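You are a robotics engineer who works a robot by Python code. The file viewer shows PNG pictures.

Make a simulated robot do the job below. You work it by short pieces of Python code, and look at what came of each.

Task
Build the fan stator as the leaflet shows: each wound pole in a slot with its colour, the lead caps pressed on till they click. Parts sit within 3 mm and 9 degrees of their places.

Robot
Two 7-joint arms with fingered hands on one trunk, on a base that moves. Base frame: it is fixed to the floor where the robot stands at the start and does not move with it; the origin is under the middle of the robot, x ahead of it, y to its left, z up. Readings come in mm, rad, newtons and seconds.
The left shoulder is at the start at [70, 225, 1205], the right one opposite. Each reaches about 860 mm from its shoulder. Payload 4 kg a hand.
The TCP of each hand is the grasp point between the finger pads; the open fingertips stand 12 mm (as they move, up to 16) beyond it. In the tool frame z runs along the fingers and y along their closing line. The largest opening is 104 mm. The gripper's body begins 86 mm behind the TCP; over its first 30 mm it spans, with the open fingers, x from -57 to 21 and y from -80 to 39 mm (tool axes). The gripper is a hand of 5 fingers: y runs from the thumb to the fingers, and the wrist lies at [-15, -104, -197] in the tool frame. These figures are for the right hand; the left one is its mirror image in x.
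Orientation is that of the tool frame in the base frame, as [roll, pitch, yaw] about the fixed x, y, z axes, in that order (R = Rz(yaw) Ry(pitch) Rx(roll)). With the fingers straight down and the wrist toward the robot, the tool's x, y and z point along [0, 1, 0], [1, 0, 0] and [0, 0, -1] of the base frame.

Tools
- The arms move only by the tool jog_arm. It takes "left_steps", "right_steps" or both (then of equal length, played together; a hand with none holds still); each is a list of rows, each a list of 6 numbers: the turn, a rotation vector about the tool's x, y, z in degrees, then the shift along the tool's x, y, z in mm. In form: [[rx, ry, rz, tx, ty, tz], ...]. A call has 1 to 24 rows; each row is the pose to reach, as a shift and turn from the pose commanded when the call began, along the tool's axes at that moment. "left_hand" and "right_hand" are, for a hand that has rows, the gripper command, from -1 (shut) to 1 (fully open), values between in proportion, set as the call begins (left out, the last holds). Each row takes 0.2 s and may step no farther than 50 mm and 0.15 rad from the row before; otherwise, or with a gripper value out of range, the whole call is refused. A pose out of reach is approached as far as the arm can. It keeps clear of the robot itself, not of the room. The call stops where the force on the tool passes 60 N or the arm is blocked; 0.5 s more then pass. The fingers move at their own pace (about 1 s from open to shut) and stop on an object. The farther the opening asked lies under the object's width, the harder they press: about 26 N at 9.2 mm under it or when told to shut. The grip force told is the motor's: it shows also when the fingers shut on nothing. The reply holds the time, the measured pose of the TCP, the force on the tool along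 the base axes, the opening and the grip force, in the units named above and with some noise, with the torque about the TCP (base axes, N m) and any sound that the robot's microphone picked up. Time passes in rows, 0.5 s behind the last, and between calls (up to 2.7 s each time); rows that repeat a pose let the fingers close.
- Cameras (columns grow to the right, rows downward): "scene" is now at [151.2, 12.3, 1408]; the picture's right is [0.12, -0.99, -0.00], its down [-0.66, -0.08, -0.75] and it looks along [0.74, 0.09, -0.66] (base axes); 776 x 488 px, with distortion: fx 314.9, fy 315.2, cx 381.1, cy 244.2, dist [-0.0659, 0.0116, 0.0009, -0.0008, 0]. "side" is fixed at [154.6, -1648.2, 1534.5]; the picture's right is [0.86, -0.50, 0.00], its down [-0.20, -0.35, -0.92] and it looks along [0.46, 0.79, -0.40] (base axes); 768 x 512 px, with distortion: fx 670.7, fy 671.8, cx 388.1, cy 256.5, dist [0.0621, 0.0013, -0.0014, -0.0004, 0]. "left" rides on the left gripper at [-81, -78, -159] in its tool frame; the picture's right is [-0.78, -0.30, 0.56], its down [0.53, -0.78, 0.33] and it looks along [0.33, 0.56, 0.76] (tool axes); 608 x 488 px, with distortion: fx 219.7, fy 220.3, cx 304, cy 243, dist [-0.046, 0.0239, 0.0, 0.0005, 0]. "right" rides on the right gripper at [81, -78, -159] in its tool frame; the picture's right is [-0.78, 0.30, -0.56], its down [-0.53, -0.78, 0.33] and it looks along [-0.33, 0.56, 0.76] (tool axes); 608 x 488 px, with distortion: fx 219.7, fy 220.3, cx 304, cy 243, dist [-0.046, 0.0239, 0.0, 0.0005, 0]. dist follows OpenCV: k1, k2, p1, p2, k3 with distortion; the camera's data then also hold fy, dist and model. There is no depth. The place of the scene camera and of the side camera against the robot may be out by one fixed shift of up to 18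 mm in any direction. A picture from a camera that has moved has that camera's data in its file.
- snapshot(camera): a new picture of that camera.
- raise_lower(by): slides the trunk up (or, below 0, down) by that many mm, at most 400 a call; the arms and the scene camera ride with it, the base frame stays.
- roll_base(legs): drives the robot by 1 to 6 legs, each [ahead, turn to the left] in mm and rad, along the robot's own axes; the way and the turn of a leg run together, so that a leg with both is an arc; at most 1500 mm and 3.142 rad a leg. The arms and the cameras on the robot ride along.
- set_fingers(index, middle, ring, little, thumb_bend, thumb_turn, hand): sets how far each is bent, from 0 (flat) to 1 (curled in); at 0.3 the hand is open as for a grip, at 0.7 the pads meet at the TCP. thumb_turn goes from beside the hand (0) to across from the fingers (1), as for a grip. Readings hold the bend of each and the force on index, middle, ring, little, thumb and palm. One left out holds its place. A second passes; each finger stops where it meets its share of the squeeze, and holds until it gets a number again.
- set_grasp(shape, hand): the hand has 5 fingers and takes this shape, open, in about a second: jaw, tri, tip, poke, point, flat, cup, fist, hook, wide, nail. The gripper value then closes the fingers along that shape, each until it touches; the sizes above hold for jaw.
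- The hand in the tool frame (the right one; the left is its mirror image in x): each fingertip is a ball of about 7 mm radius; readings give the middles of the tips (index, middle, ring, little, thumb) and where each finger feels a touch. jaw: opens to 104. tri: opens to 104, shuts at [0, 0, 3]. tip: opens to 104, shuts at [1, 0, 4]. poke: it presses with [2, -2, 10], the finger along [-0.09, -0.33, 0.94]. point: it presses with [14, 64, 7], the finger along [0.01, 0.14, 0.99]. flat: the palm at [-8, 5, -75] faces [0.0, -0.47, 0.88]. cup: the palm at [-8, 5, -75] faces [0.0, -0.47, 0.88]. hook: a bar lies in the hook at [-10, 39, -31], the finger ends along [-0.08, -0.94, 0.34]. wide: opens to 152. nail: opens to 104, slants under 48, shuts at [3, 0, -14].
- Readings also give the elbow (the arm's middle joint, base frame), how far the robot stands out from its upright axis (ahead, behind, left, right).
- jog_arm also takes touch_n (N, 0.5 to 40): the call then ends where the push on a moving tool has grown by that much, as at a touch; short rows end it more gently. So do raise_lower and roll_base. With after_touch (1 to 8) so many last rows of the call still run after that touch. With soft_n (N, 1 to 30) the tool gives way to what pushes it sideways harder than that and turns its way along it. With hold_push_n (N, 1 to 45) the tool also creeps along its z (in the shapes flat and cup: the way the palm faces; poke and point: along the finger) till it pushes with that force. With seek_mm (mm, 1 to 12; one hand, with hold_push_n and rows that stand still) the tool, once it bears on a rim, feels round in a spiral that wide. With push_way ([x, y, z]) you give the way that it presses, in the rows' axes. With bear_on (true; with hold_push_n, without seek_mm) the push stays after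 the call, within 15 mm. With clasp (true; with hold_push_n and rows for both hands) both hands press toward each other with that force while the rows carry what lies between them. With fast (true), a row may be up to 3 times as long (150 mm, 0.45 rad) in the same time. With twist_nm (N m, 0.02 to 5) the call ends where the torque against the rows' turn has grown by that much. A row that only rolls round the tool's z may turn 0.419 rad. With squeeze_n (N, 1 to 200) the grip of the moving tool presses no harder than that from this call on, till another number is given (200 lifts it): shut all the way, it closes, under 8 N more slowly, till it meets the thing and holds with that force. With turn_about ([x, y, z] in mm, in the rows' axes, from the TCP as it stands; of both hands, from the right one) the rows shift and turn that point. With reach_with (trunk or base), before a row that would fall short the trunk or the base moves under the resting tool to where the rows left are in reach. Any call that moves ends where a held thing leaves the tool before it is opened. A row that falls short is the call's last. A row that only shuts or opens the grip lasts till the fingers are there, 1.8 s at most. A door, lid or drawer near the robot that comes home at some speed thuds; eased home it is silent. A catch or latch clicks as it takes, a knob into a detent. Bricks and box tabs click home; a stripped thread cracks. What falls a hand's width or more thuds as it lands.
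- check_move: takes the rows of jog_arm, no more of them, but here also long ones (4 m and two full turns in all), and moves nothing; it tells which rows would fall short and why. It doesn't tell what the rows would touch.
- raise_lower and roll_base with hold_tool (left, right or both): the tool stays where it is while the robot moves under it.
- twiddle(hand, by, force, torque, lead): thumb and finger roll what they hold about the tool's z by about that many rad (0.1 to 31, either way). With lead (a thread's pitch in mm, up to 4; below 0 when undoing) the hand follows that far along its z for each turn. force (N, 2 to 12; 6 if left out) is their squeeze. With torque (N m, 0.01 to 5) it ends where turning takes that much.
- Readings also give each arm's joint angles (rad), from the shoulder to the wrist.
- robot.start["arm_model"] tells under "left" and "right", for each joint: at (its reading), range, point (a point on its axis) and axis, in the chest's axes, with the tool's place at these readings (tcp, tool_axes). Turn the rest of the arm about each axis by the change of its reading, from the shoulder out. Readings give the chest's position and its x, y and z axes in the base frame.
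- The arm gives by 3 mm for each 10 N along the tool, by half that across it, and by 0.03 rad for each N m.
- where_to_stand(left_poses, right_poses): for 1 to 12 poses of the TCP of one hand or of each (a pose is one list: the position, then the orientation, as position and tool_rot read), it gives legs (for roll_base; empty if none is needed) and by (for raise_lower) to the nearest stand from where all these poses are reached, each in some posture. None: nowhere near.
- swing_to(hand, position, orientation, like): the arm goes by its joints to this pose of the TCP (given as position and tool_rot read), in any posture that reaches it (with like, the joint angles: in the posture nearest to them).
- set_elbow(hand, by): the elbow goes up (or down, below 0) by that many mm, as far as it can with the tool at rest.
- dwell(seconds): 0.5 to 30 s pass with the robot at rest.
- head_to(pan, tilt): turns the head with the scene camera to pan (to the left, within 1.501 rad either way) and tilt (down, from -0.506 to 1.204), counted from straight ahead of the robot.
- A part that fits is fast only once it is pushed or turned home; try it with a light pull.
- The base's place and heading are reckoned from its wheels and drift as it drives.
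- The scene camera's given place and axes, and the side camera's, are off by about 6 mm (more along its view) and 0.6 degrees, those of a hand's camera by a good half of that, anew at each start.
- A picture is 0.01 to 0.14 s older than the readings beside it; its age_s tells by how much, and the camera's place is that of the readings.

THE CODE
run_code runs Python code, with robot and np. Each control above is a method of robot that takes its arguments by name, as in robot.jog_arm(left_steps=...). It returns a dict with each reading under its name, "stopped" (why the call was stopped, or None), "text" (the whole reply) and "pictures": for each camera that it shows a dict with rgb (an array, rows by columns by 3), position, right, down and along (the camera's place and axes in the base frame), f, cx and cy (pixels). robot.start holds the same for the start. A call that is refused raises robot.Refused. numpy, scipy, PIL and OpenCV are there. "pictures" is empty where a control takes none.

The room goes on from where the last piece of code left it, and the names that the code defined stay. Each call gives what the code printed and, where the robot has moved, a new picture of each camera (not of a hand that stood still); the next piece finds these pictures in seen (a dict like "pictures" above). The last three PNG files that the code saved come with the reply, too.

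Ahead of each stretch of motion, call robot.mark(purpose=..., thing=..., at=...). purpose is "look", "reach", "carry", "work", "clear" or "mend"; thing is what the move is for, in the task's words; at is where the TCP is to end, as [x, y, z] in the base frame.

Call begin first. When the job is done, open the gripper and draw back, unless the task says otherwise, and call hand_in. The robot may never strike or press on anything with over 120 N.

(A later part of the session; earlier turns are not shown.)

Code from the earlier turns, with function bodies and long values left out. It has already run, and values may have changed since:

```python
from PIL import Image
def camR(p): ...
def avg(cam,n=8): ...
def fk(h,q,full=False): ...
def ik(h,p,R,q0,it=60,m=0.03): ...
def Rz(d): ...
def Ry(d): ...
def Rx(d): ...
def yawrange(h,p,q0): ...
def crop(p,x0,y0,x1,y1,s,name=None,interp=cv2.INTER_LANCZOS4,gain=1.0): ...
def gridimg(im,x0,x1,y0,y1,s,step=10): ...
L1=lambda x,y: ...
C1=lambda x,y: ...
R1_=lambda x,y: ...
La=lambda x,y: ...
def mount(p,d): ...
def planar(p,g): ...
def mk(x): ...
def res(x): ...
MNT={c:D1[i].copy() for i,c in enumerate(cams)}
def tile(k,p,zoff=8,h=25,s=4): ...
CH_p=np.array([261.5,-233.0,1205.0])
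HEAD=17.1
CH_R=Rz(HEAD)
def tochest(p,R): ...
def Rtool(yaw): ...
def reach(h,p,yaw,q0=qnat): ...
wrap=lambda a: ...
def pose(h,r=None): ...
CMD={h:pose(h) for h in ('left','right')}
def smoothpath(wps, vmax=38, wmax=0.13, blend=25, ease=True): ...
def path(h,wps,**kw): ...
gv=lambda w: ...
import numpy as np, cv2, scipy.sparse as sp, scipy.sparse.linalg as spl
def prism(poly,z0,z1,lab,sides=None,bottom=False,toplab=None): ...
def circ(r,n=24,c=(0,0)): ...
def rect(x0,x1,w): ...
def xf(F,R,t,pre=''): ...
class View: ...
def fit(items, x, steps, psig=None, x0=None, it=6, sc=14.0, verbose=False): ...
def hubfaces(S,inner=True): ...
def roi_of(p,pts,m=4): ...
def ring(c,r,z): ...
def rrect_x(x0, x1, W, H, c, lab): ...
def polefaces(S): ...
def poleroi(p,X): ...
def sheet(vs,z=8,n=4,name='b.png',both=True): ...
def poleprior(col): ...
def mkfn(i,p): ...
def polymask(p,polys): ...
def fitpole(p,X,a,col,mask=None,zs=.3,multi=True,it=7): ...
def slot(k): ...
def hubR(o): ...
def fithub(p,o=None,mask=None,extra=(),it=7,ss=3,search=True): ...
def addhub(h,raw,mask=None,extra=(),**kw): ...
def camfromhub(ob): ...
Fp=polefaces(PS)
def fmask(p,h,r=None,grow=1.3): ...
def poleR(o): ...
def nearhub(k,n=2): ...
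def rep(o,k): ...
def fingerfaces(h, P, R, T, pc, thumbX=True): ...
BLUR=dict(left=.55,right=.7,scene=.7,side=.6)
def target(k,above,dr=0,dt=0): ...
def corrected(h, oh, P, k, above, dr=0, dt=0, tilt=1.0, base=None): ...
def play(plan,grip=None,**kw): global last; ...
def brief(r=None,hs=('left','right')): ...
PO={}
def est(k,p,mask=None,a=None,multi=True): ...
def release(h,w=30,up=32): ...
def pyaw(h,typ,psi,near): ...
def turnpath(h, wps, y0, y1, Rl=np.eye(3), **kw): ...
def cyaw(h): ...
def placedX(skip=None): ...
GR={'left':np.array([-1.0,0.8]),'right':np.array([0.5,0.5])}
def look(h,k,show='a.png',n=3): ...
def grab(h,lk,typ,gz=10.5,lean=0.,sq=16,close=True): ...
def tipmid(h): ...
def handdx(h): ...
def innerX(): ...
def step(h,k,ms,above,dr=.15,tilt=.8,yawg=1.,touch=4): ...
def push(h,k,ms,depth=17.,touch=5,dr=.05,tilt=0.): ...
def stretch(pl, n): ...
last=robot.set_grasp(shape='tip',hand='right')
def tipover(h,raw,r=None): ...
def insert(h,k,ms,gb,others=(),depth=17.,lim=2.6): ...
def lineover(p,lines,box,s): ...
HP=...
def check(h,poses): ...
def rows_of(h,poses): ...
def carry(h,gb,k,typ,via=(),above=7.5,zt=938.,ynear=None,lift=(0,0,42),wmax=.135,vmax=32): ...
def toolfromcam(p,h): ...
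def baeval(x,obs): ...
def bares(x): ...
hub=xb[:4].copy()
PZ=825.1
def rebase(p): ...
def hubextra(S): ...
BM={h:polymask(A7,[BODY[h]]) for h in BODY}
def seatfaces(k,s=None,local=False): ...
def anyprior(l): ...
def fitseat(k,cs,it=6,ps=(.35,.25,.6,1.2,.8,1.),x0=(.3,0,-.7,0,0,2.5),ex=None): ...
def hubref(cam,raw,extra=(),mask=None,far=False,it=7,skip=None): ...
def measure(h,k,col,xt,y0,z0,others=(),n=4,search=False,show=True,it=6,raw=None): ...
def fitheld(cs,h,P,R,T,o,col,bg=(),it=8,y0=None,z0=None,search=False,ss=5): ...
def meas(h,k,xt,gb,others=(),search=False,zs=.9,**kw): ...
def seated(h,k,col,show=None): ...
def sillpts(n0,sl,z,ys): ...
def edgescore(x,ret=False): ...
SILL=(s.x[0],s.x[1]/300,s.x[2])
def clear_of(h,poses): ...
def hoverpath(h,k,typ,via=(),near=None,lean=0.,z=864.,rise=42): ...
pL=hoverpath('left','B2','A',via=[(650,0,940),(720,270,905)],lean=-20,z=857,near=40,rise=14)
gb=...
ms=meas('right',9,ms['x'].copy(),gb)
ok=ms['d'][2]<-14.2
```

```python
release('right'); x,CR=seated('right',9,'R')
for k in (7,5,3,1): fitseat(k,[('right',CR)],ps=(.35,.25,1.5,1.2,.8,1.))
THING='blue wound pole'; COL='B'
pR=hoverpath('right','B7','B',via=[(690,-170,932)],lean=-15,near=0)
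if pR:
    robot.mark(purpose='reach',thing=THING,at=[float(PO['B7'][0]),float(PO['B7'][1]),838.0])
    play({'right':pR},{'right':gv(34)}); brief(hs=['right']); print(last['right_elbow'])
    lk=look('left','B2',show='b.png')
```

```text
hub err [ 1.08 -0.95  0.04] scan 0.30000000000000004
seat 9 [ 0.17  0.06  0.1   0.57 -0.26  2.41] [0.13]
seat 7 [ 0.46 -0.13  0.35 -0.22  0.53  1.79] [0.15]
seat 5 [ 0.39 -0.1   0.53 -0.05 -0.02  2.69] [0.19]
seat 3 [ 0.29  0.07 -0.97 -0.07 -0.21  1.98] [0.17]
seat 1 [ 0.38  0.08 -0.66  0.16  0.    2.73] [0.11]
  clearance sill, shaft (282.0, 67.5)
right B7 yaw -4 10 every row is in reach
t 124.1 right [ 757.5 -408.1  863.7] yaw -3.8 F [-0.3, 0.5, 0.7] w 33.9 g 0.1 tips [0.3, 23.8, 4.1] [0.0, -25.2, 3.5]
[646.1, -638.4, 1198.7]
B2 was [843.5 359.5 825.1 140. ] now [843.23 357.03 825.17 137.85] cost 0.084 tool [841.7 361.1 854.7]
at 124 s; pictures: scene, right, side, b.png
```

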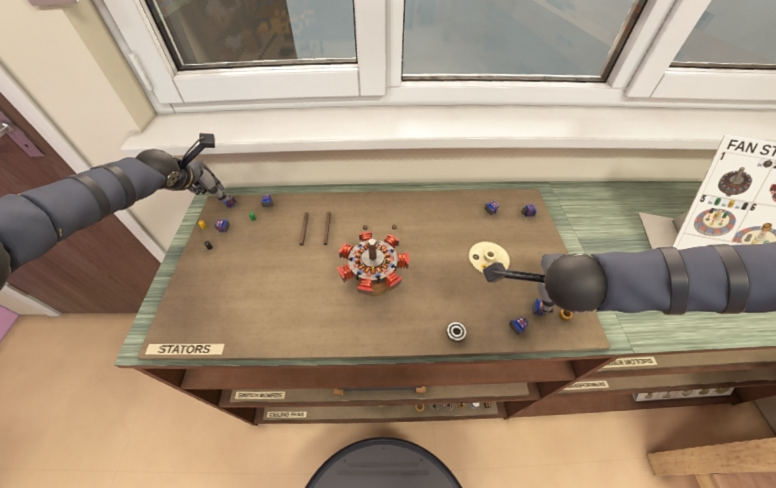

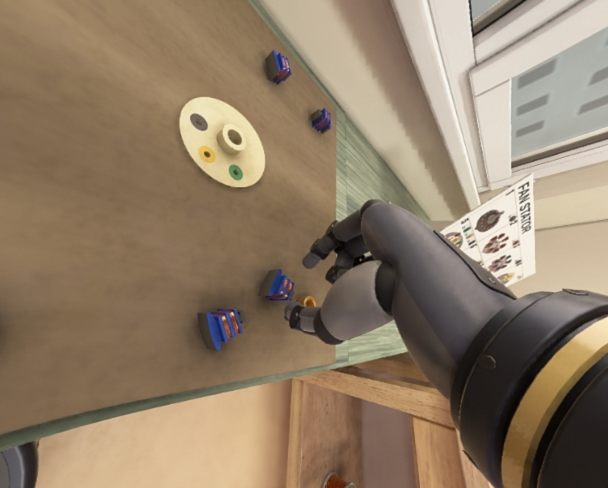

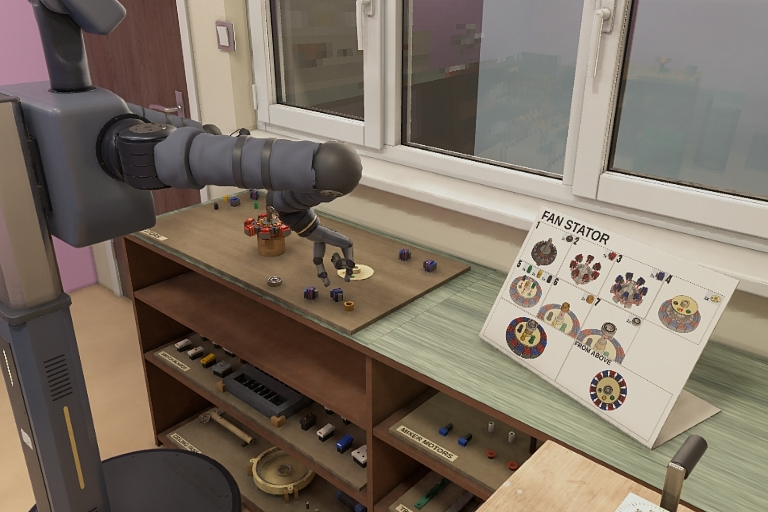

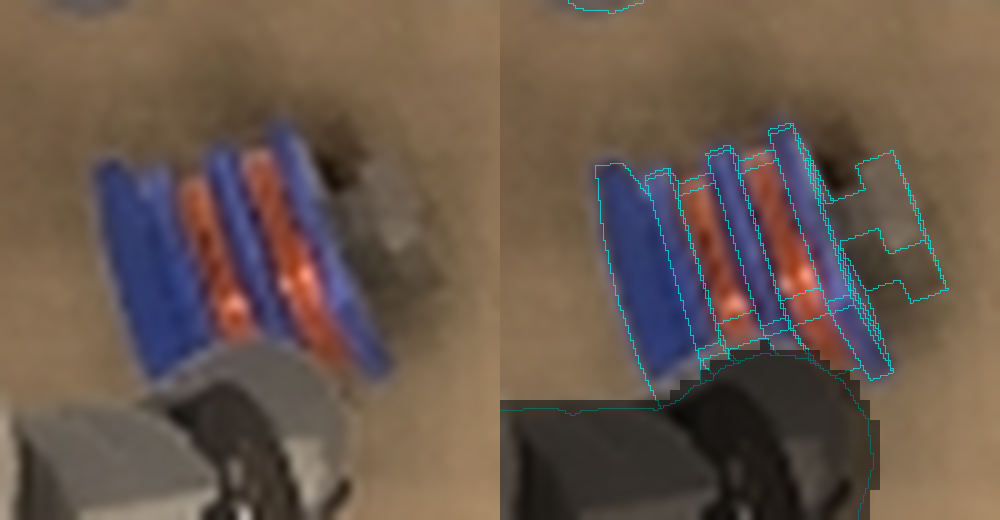

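```python
def grab(h,lk,typ,gz=10.5,lean=0.,sq=10,tol=.9,du=0.):
    o=lk['o']; y=pyaw(h,typ,o[3],cyaw(h)); Rl=Ry(lean); Rd=Rtool(y)@Rl; pin=np.r_[GR[h],3.5]; off=np.array([0,0,gz-3.5])+Rz(o[3])@[du,0,0]
    Pd=o[:3]+off-Rd@pin; tg=(CMD[h][0]+Pd-lk['P'],Rd)
    robot.mark(purpose='reach',thing=THING,at=[float(v) for v in tg[0]])
    p0=CMD[h][0]; dz=p0[2]-tg[0][2]
    play({h:[(tg[0]+[0,0,dz*.72],Rd),(tg[0]+[0,0,dz*.4],Rd),(tg[0]+[0,0,dz*.12],Rd),tg]})
    if np.linalg.norm(last[h+'_contact_force'])>4: brief(hs=[h]); print('CONTACT'); return None
    def see():
        raw=avg(h,3); p=mount(raw,MNT[h]); P,R=toolfromcam(p,h); ex=fingerfaces(h,P,R,last[h+'_fingertips'],p['position'])
        v=View(p,poleroi(p,o[:3]),ss=4,cell=5,blur=BLUR[h]); fn=lambda x:(xf(Fp,Rz(x[3]),x[:3])+ex,camR(p),p['position'])
        o2,_=fit([(v,fn,[0,1,2,3],anyprior)],np.r_[o[:2],(o[2]+PZ)/2,o[3]],[.25,.25,.25,1.],[10,10,.7,30],it=7,sc=18); err=o2[:3]+off-(P+R@pin)
        print('before closing: pinch point off by',err.round(2),'cost %.3f'%v.cost); return o2,R.T@(o2[:3]-P),err,v,R
    o2,rel,err,v,R=see()
    if np.abs(err).max()>4 or v.cost>.3: Image.fromarray(np.hstack(v.show(10,1.4))).save('a.png'); print('NOT CLOSED'); return None
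    if abs(err[2])>tol or abs(err@R[:,0])>1.8:
        e=err*.8; tg=(tg[0]+e,Rd); play({h:[tg]}); o2,rel,err,v,R=see()
    play({h:[tg]},{h:-1},squeeze_n=sq); brief(hs=[h])
    return dict(rel=rel,psi=o2[3],R=R,y=y,lean=lean,gz=gz-err[2])
OFFS={'left':np.array([1.5,-3.5,2.]),'right':np.array([.5,.5,1.])}
gb=grab('left',lk,'A',gz=11.8,lean=-20)
if gb:
    xt=carry('left',gb,2,'A',lift=(-14,-8,26),via=[(800,300,885)],ynear=-30,above=11)
    if xt is not None: ms=meas('left',2,xt,gb,search=True,others=('scene',)); sheet(ms['vv']+[ms['vh']],name='c.png')
```

```text
before closing: pinch point off by [-0.58  0.18 -1.36] cost 0.105
before closing: pinch point off by [0.07 0.38 0.49] cost 0.091
t 127.2 left [840.7 359.8 839. ] yaw 48.2 F [0.4, 0.5, -0.7] w 15.7 g 9.8 tips [-0.4, 14.0, 4.1] [-0.5, -15.9, 3.0]
  clearance sill, shaft (16.1, 63.0)
15 rows
t 130.7 left [758.9 -25.3 925.2] yaw -31.9 F [0.5, -0.2, -1.7] w 15.4 g 9.7 tips [-0.4, 14.0, 4.1] [-0.1, -14.7, 2.8]
in tool [ 1.93  0.19 11.37] tipmid -0.3 sd [0.21 0.21 0.3  0.44 1.11 0.65] cost [0.449, 0.247]
hub err [-0.   -0.49 -0.55 -0.03 -0.12 -0.26] sd [0.02 0.03 0.08] tool-cmd [-4.2  2.4 -1.5]
tenon foot: radial -2.23 tang 0.87 above 10.96 | yaw 0.8 roll 0.3 pitch -0.0
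at 131 s; pictures: scene, left, side, a.png, c.png
```

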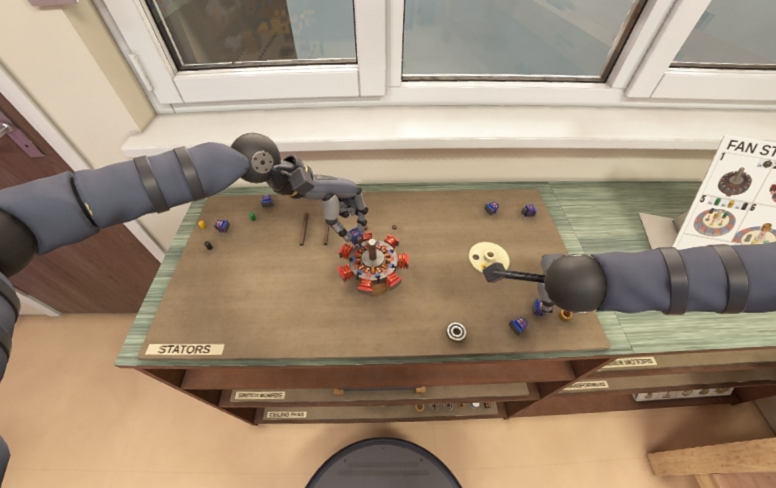

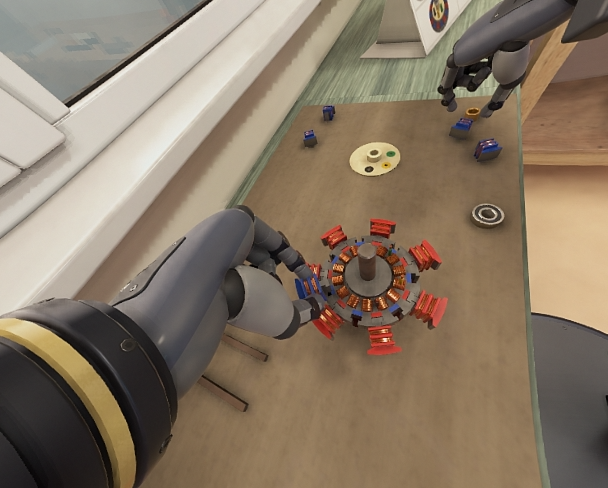

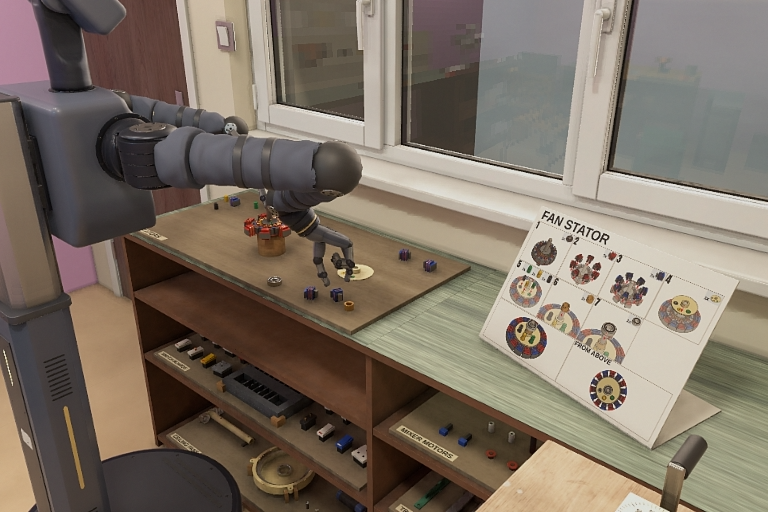

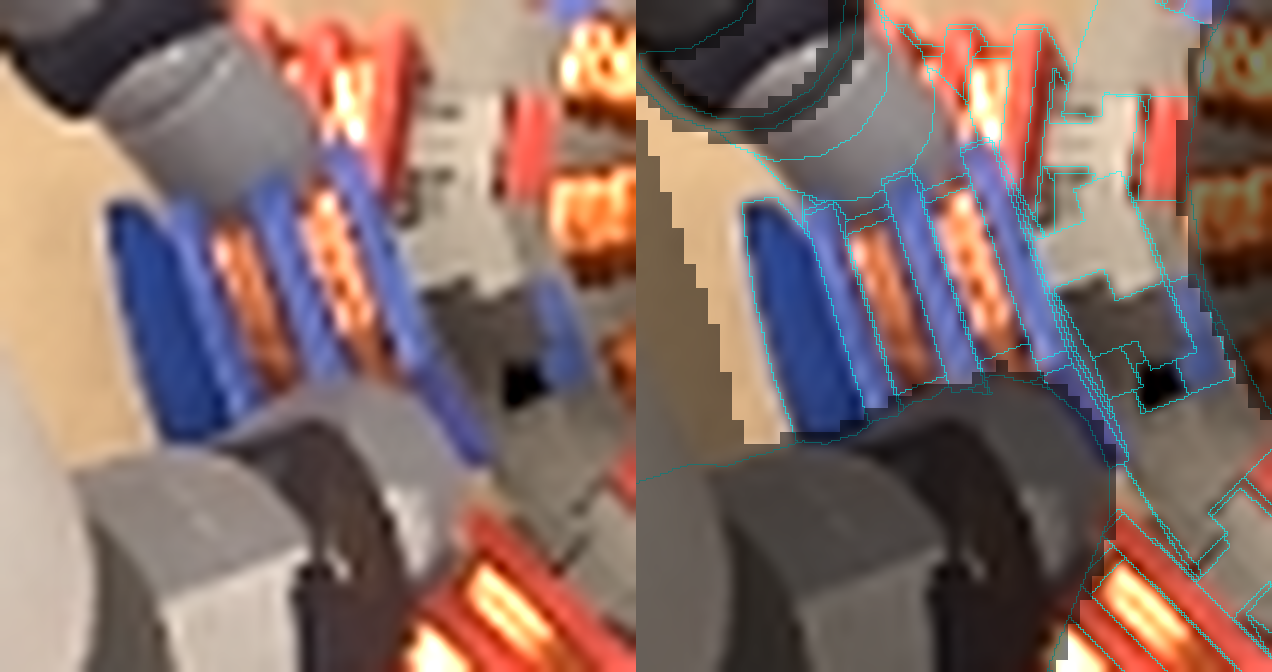

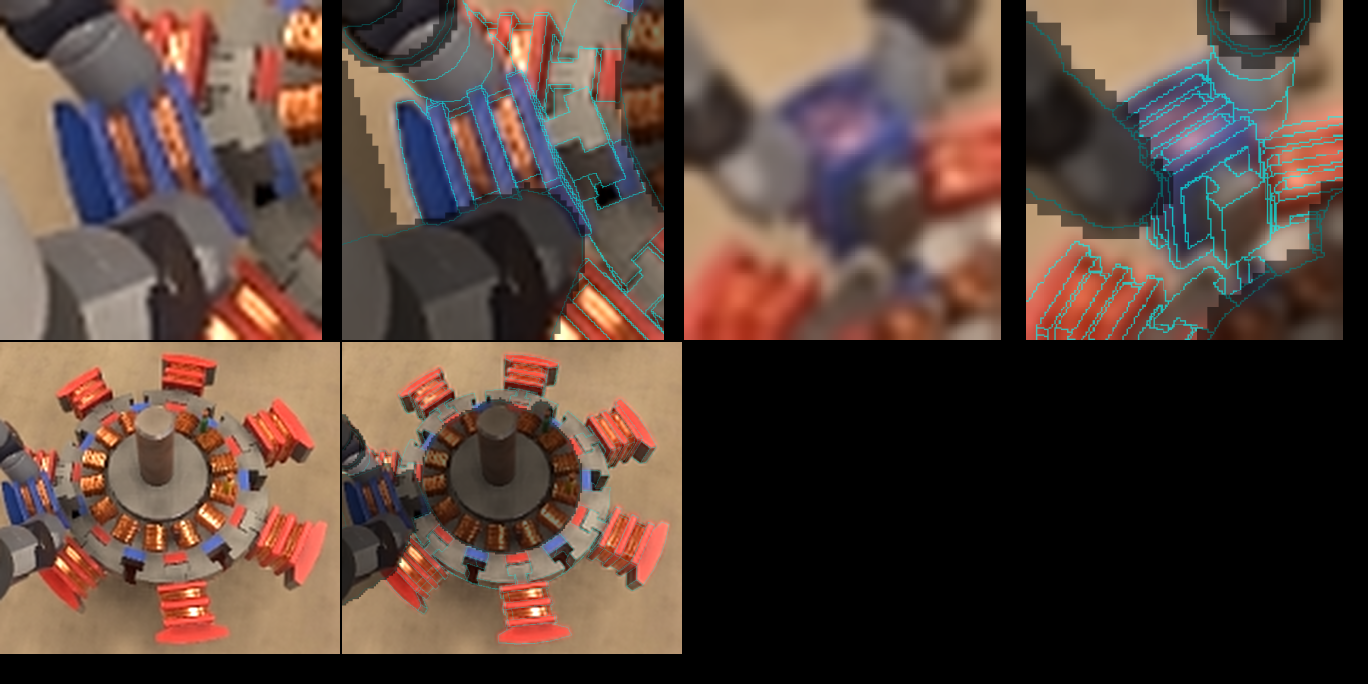

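```python
xt=step('left',2,ms,2.4,dr=.3,tilt=0,yawg=0); ms=meas('left',2,xt,gb,others=('scene',))
if np.hypot(*ms['d'][:2])<2.6:
    hh=push('left',2,ms,depth=10,touch=6); print(last['left_finger forces'],last.get('left_touch'))
    ms=meas('left',2,ms['x'].copy(),gb,others=('scene',))
```

```text
t 131.8 left [763.8 -23.3 916.7] yaw -31.8 F [1.0, 0.2, -1.1] w 15.4 g 9.9 tips [-0.4, 14.0, 4.1] [-0.1, -14.7, 2.8]
in tool [ 2.06  0.24 11.61] tipmid -0.3 sd [0.2  0.22 0.31 0.49 1.16 0.59] cost [0.45, 0.235]
hub err [-0.32 -0.11 -1.04  0.06 -0.06 -0.3 ] sd [0.02 0.03 0.07] tool-cmd [-2.6  2.6 -1.8]
tenon foot: radial 1.40 tang -1.31 above 1.73 | yaw 0.9 roll 0.4 pitch -0.1
t 133.9 left [761.9 -23.7 910.3] yaw -32.4 F [0.4, 0.5, 1.6] w 15.4 g 10.3 tips [-0.4, 14.0, 4.1] [-1.1, -15.3, 3.2]
STOPPED: stopped in row 7 (left hand): the force on the tool changed by as much as was asked; the commanded pose now lies on the row's line, as far along as th
commanded foot height -4.7
[9.2, 0.1, 0.1, 0.1, 11.7, 0.1] [[-0.3, 10.1, 3.4], None, None, None, [0.3, -11.2, 4.5]]
in tool [ 1.74 -0.   11.2 ] tipmid -0.7 sd [0.23 0.2  0.31 0.5  1.24 0.8 ] cost [0.421, 0.202]
hub err [ 0.39 -0.12 -1.19 -0.05 -0.15 -0.29] sd [0.02 0.03 0.07] tool-cmd [-2.3  2.7 -2. ]
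tenon foot: radial 0.20 tang 0.66 above -4.39 | yaw -0.6 roll 2.8 pitch -0.2
at 134 s; pictures: scene, left, side, a.png
```

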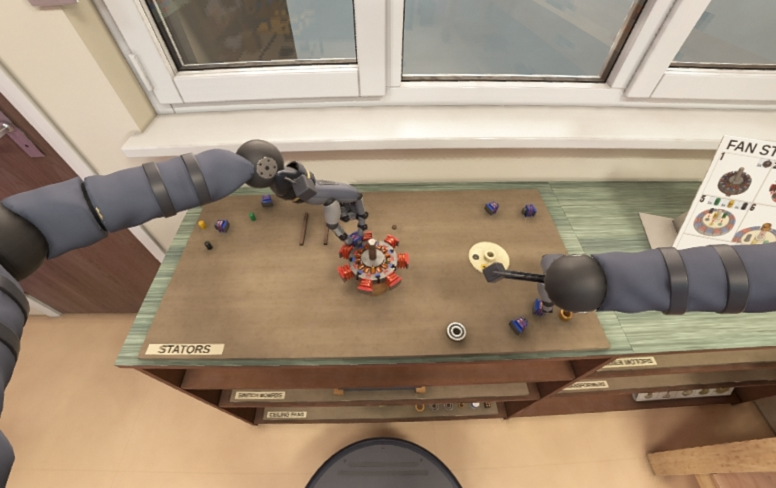

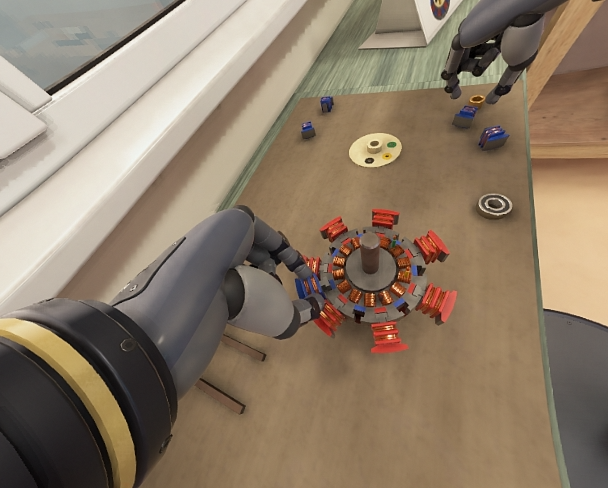

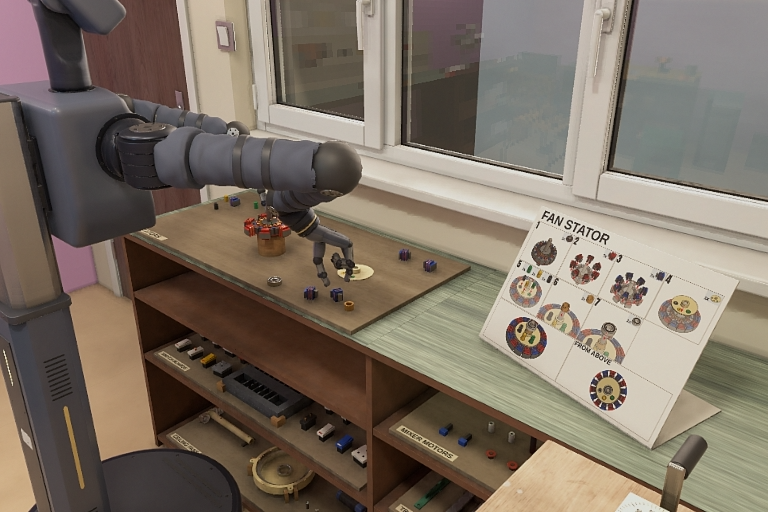

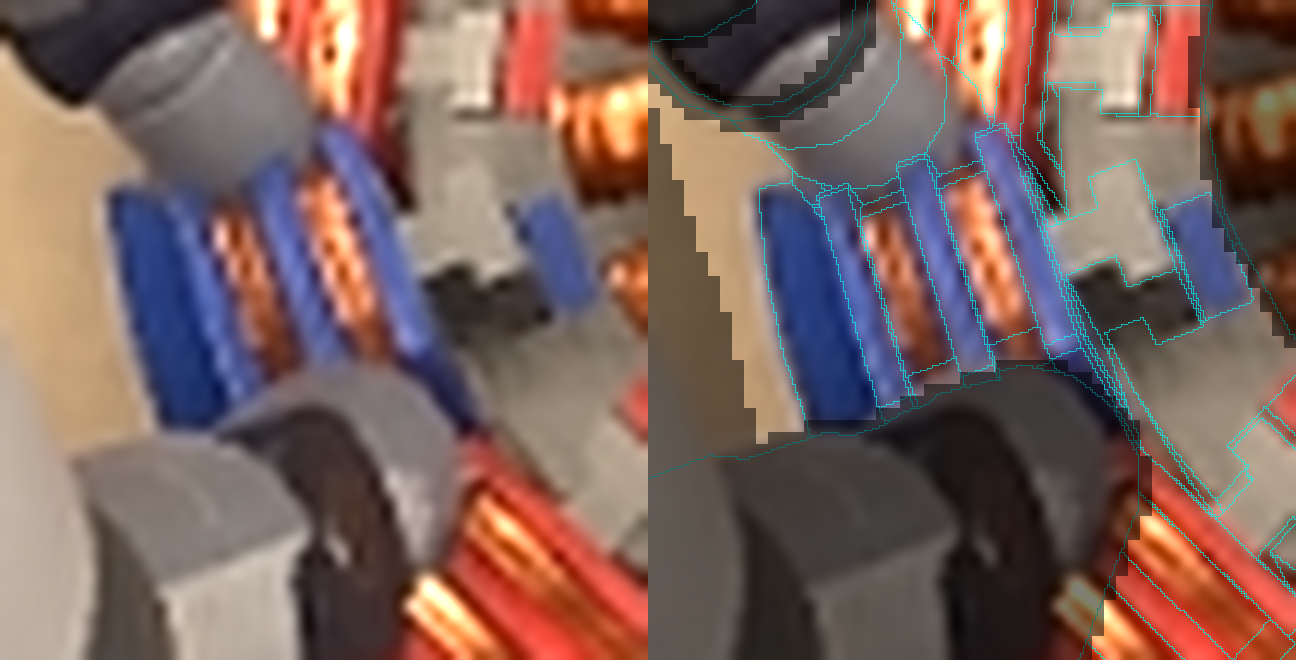

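```python
def letgo(h,up=17.,w=25,inw=5.,k=None):
    p,R=CMD[h]; a=hub[3]+k*360/14; u=Rz(a)@[1,0,0]
    robot.mark(purpose='work',thing=THING,at=[float(v) for v in p+[0,0,up]-u*inw])
    play({h:[(p+[0,0,.3],R),(p+[0,0,.8],R),(p+[0,0,up*.45],R),(p+[0,0,up*.9]-u*inw*.4,R),(p+[0,0,up]-u*inw,R)]},{h:gv(w)}); brief(hs=[h])
letgo('left',k=2); x,C=seated('left',2,'B',show='a.png')
sc=avg('scene',4); crop(sc,325,215,405,285,12,'b.png');
```

```text
t 136.1 left [759.4 -28.  927.5] yaw -32.3 F [0.0, 0.2, 0.4] w 27.2 g 0.1 tips [0.2, 19.6, 3.9] [-1.2, -20.6, 2.9]
hub err [-0.46 -0.16  0.31] scan -0.7
seat 2 [ 0.29  0.05 -1.16 -0.41 -0.1   3.02] [0.34]
at 136 s; pictures: scene, left, side, a.png, b.png
```

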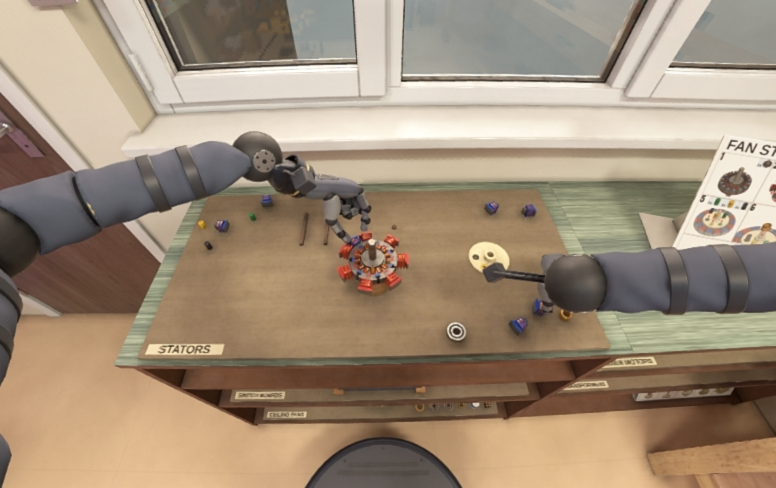

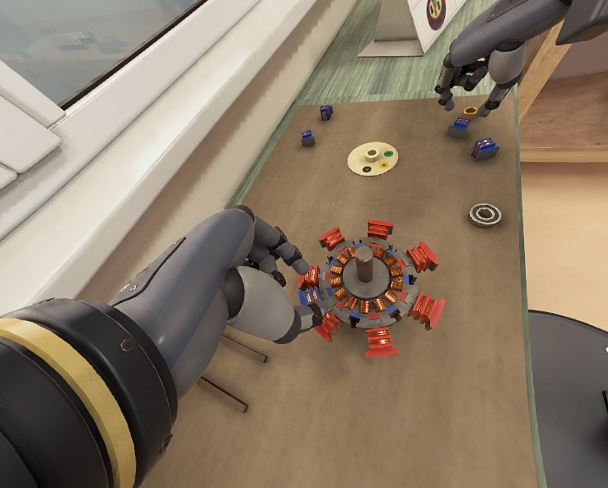

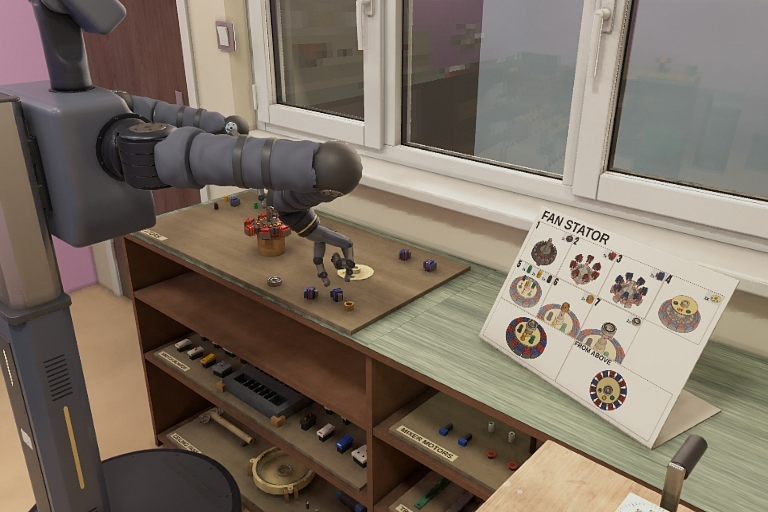

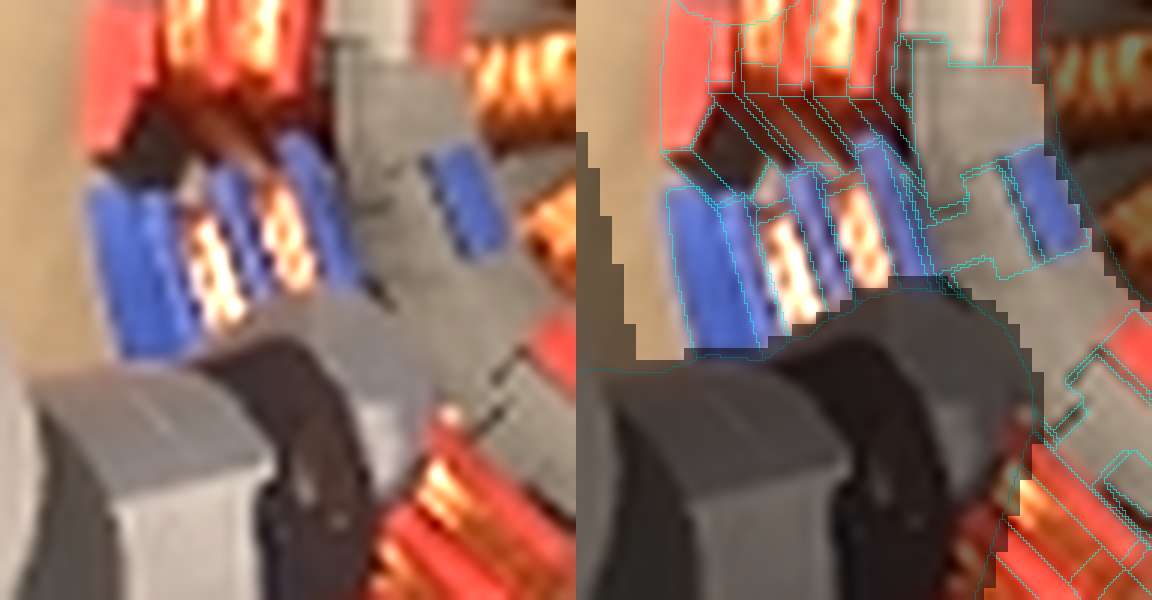

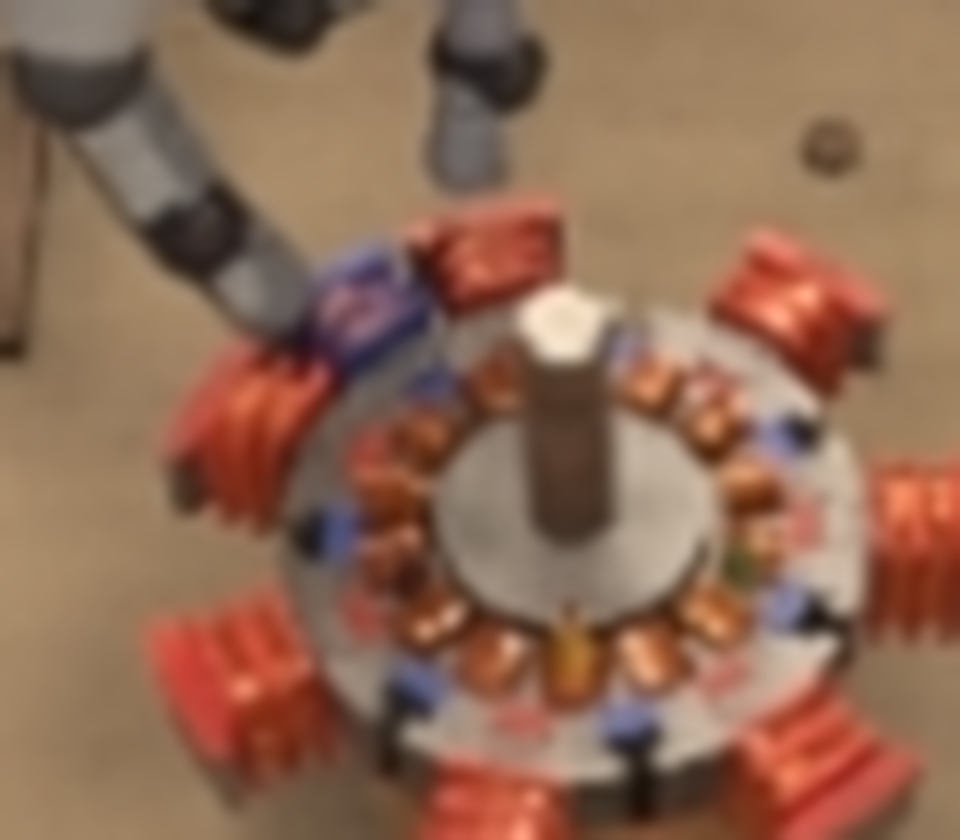

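```python
pB2=lk['p']; est('B3',pB2); est('B1',pB2,mask=BM['left'])
pL=hoverpath('left','B3','B',via=[(775,30,935)],lean=25,z=858,near=-50,rise=20)
lk=look('right','B7',show='b.png'); est('B6',lk['p']); pB7=lk['p']
if pL and lk['cost']<.25:
    robot.mark(purpose='reach',thing=THING,at=[float(PO['B3'][0]),float(PO['B3'][1]),838.0])
    play({'left':pL},{'left':gv(34)}); brief(hs=['left'])
    gb=grab('right',lk,'B',gz=12.4,lean=-15)
    if gb:
        xt=carry('right',gb,4,'B',via=[(660,-170,945),(640,-70,958)],ynear=20,above=11,zt=955,vmax=36)
        if xt is not None: ms=meas('right',4,xt,gb,search=True); sheet(ms['vv']+[ms['vh']],name='c.png')
```

```text
B3 [ 871.2  261.5  824.9 -151.5] 0.142
B1 [763.2 326.3 825.2 -73.4] 0.141
  clearance sill, shaft (15.6, 77.4)
left B3 yaw -61 10 every row is in reach
B7 was [ 757.1 -408.5  825.    86. ] now [ 754.55 -410.87  824.86   85.52] cost 0.094 tool [ 756.6 -408.8  862.1]
B6 [ 705.4 -370.8  825.2  134.7] 0.091
t 138.8 left [871.2 262.8 858.7] yaw -61.2 F [-0.5, 0.9, 0.3] w 35.1 g 0.1 tips [-0.1, 25.3, 4.3] [0.3, -25.2, 3.3]
before closing: pinch point off by [ 0.21 -0.64  0.34] cost 0.083
t 141.4 right [ 754.8 -409.4  838.9] yaw -4.3 F [0.7, 1.3, 0.4] w 12.7 g 10.4 tips [0.9, 13.0, 3.9] [0.4, -16.1, 3.1]
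  clearance sill, shaft (218.5, 35.1)
16 rows
t 145.1 right [713.  -16.4 926.5] yaw 16.4 F [0.7, -0.6, -0.7] w 13.5 g 10.4 tips [-0.3, 12.8, 3.9] [1.2, -15.8, 3.3]
in tool [ 3.78 -2.13 11.53] tipmid -1.5 sd [0.32 0.34 0.57 0.99 1.09 0.96] cost [0.222]
hub err [-0.65 -1.55 -0.56 -0.04  0.04 -0.3 ] sd [0.07 0.1  0.12] tool-cmd [-1.2  1.4  0.1]
tenon foot: radial 3.45 tang 1.08 above 12.28 | yaw -2.8 roll 1.2 pitch -0.2
at 145 s; pictures: scene, right, left, side, b.png, a.png, c.png
```

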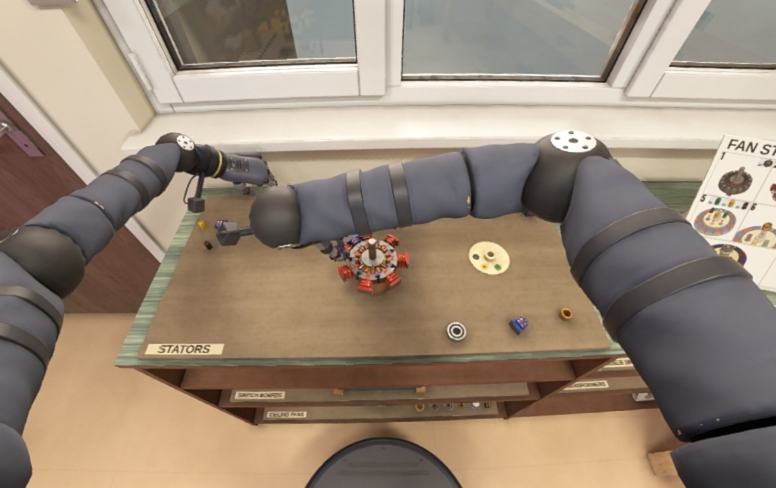

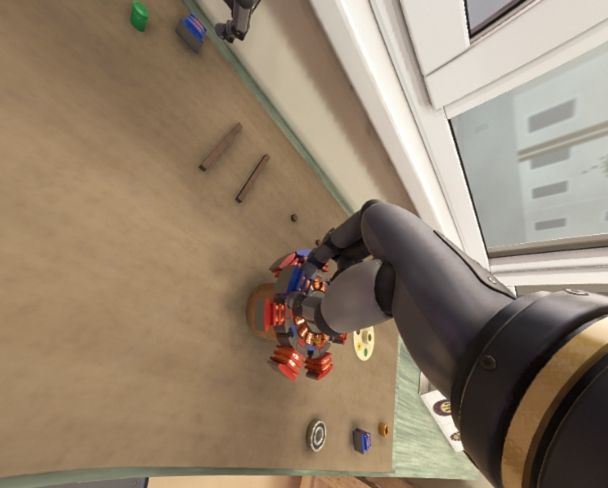

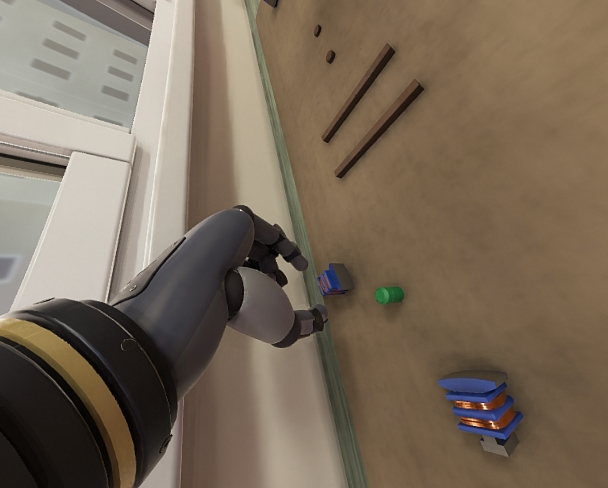

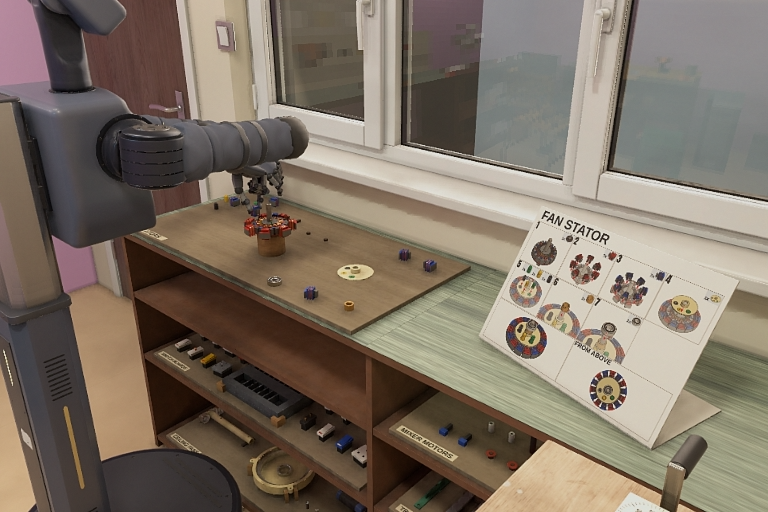

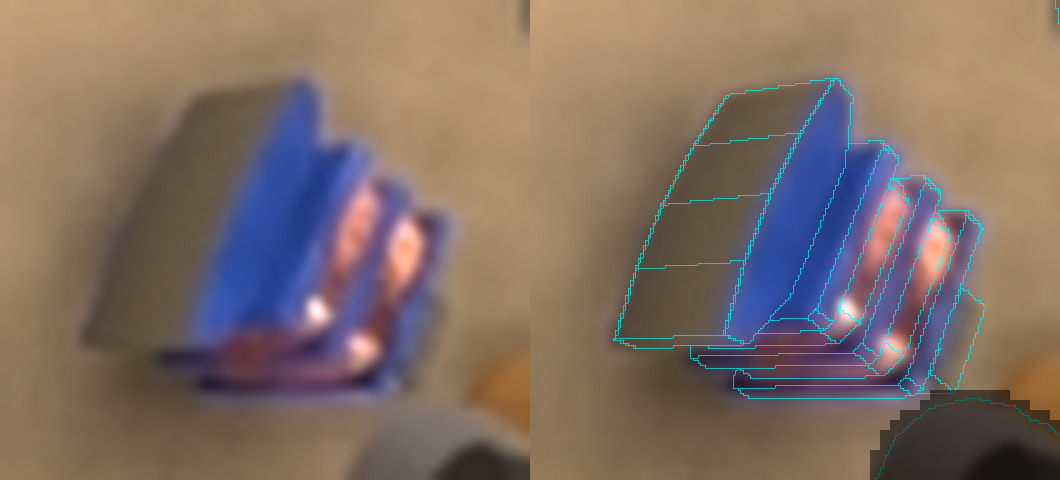

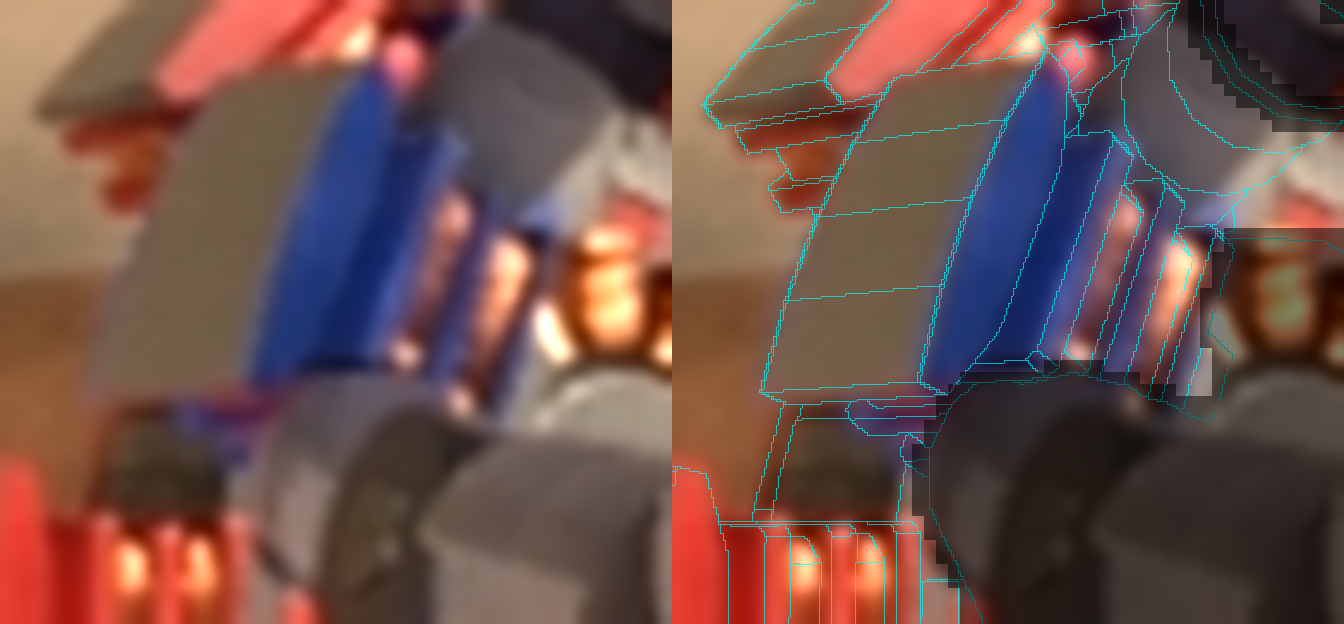

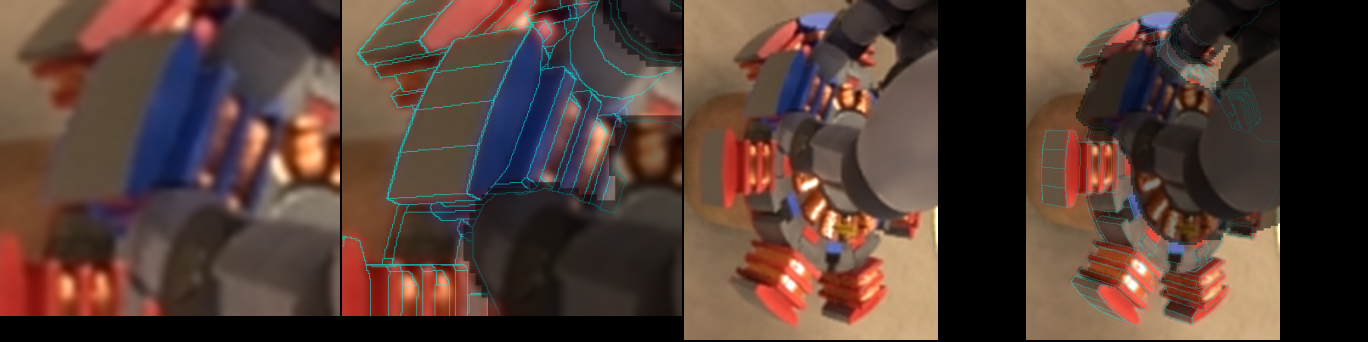

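```python
def insertB(h,k,ms,gb,others=()):
    xt=step(h,k,ms,2.4,dr=.2,tilt=.8 if np.hypot(*ms['o'][4:])>2. else 0.,yawg=1 if abs(wrap(ms['o'][3]-hub[3]-k*360/14))>1.2 else 0)
    ms=meas(h,k,xt,gb,others=others)
    if np.hypot(*ms['d'][:2])>2.6 or ms['d'][2]>5.5: print('NOT PUSHED'); return ms,False
    hh=push(h,k,ms,depth=10,touch=7); print(last[h+'_finger forces'],last.get(h+'_touch'))
    ms=meas(h,k,ms['x'].copy(),gb,others=others)
    return ms,ms['d'][2]<-3.4 and np.hypot(*ms['d'][:2])<1.1
ms,ok=insertB('right',4,ms,gb); print(ok)
```

```text
t 146.0 right [714.5 -17.8 916.8] yaw 19.1 F [0.3, 0.0, -0.8] w 13.5 g 10.1 tips [-0.3, 12.8, 3.9] [1.2, -15.8, 3.3]
in tool [ 3.91 -2.04 11.48] tipmid -1.5 sd [0.31 0.33 0.54 0.77 0.96 0.92] cost [0.174]
hub err [-0.   -0.96 -0.33 -0.05  0.04 -0.37] sd [0.07 0.09 0.1 ] tool-cmd [-0.2  1.5 -0.3]
tenon foot: radial 0.12 tang -1.48 above 1.96 | yaw 1.3 roll 0.6 pitch -0.2
t 148.0 right [713.3 -19.8 910.3] yaw 18.5 F [0.3, 1.9, 1.5] w 15.6 g 9.8 tips [-0.3, 12.8, 3.9] [0.5, -14.6, 2.6]
STOPPED: stopped in row 7 (right hand): the force on the tool changed by as much as was asked; the commanded pose now lies on the row's line, as far along as t
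commanded foot height -4.5
[10.8, 0.0, 0.1, 0.0, 10.7, 0.1] [[0.1, 10.4, 3.5], None, None, None, [-0.2, -11.4, 4.5]]
in tool [ 3.15 -1.18 11.1 ] tipmid -0.9 sd [0.34 0.32 0.56 0.84 0.94 0.94] cost [0.19]
hub err [-0.77 -0.15 -0.34  0.04 -0.04 -0.36] sd [0.07 0.1  0.11] tool-cmd [-0.8  1.5  0.3]
tenon foot: radial -0.33 tang -0.56 above -3.40 | yaw 1.4 roll 0.4 pitch -0.2
False
at 148 s; pictures: scene, right, side, a.png
```

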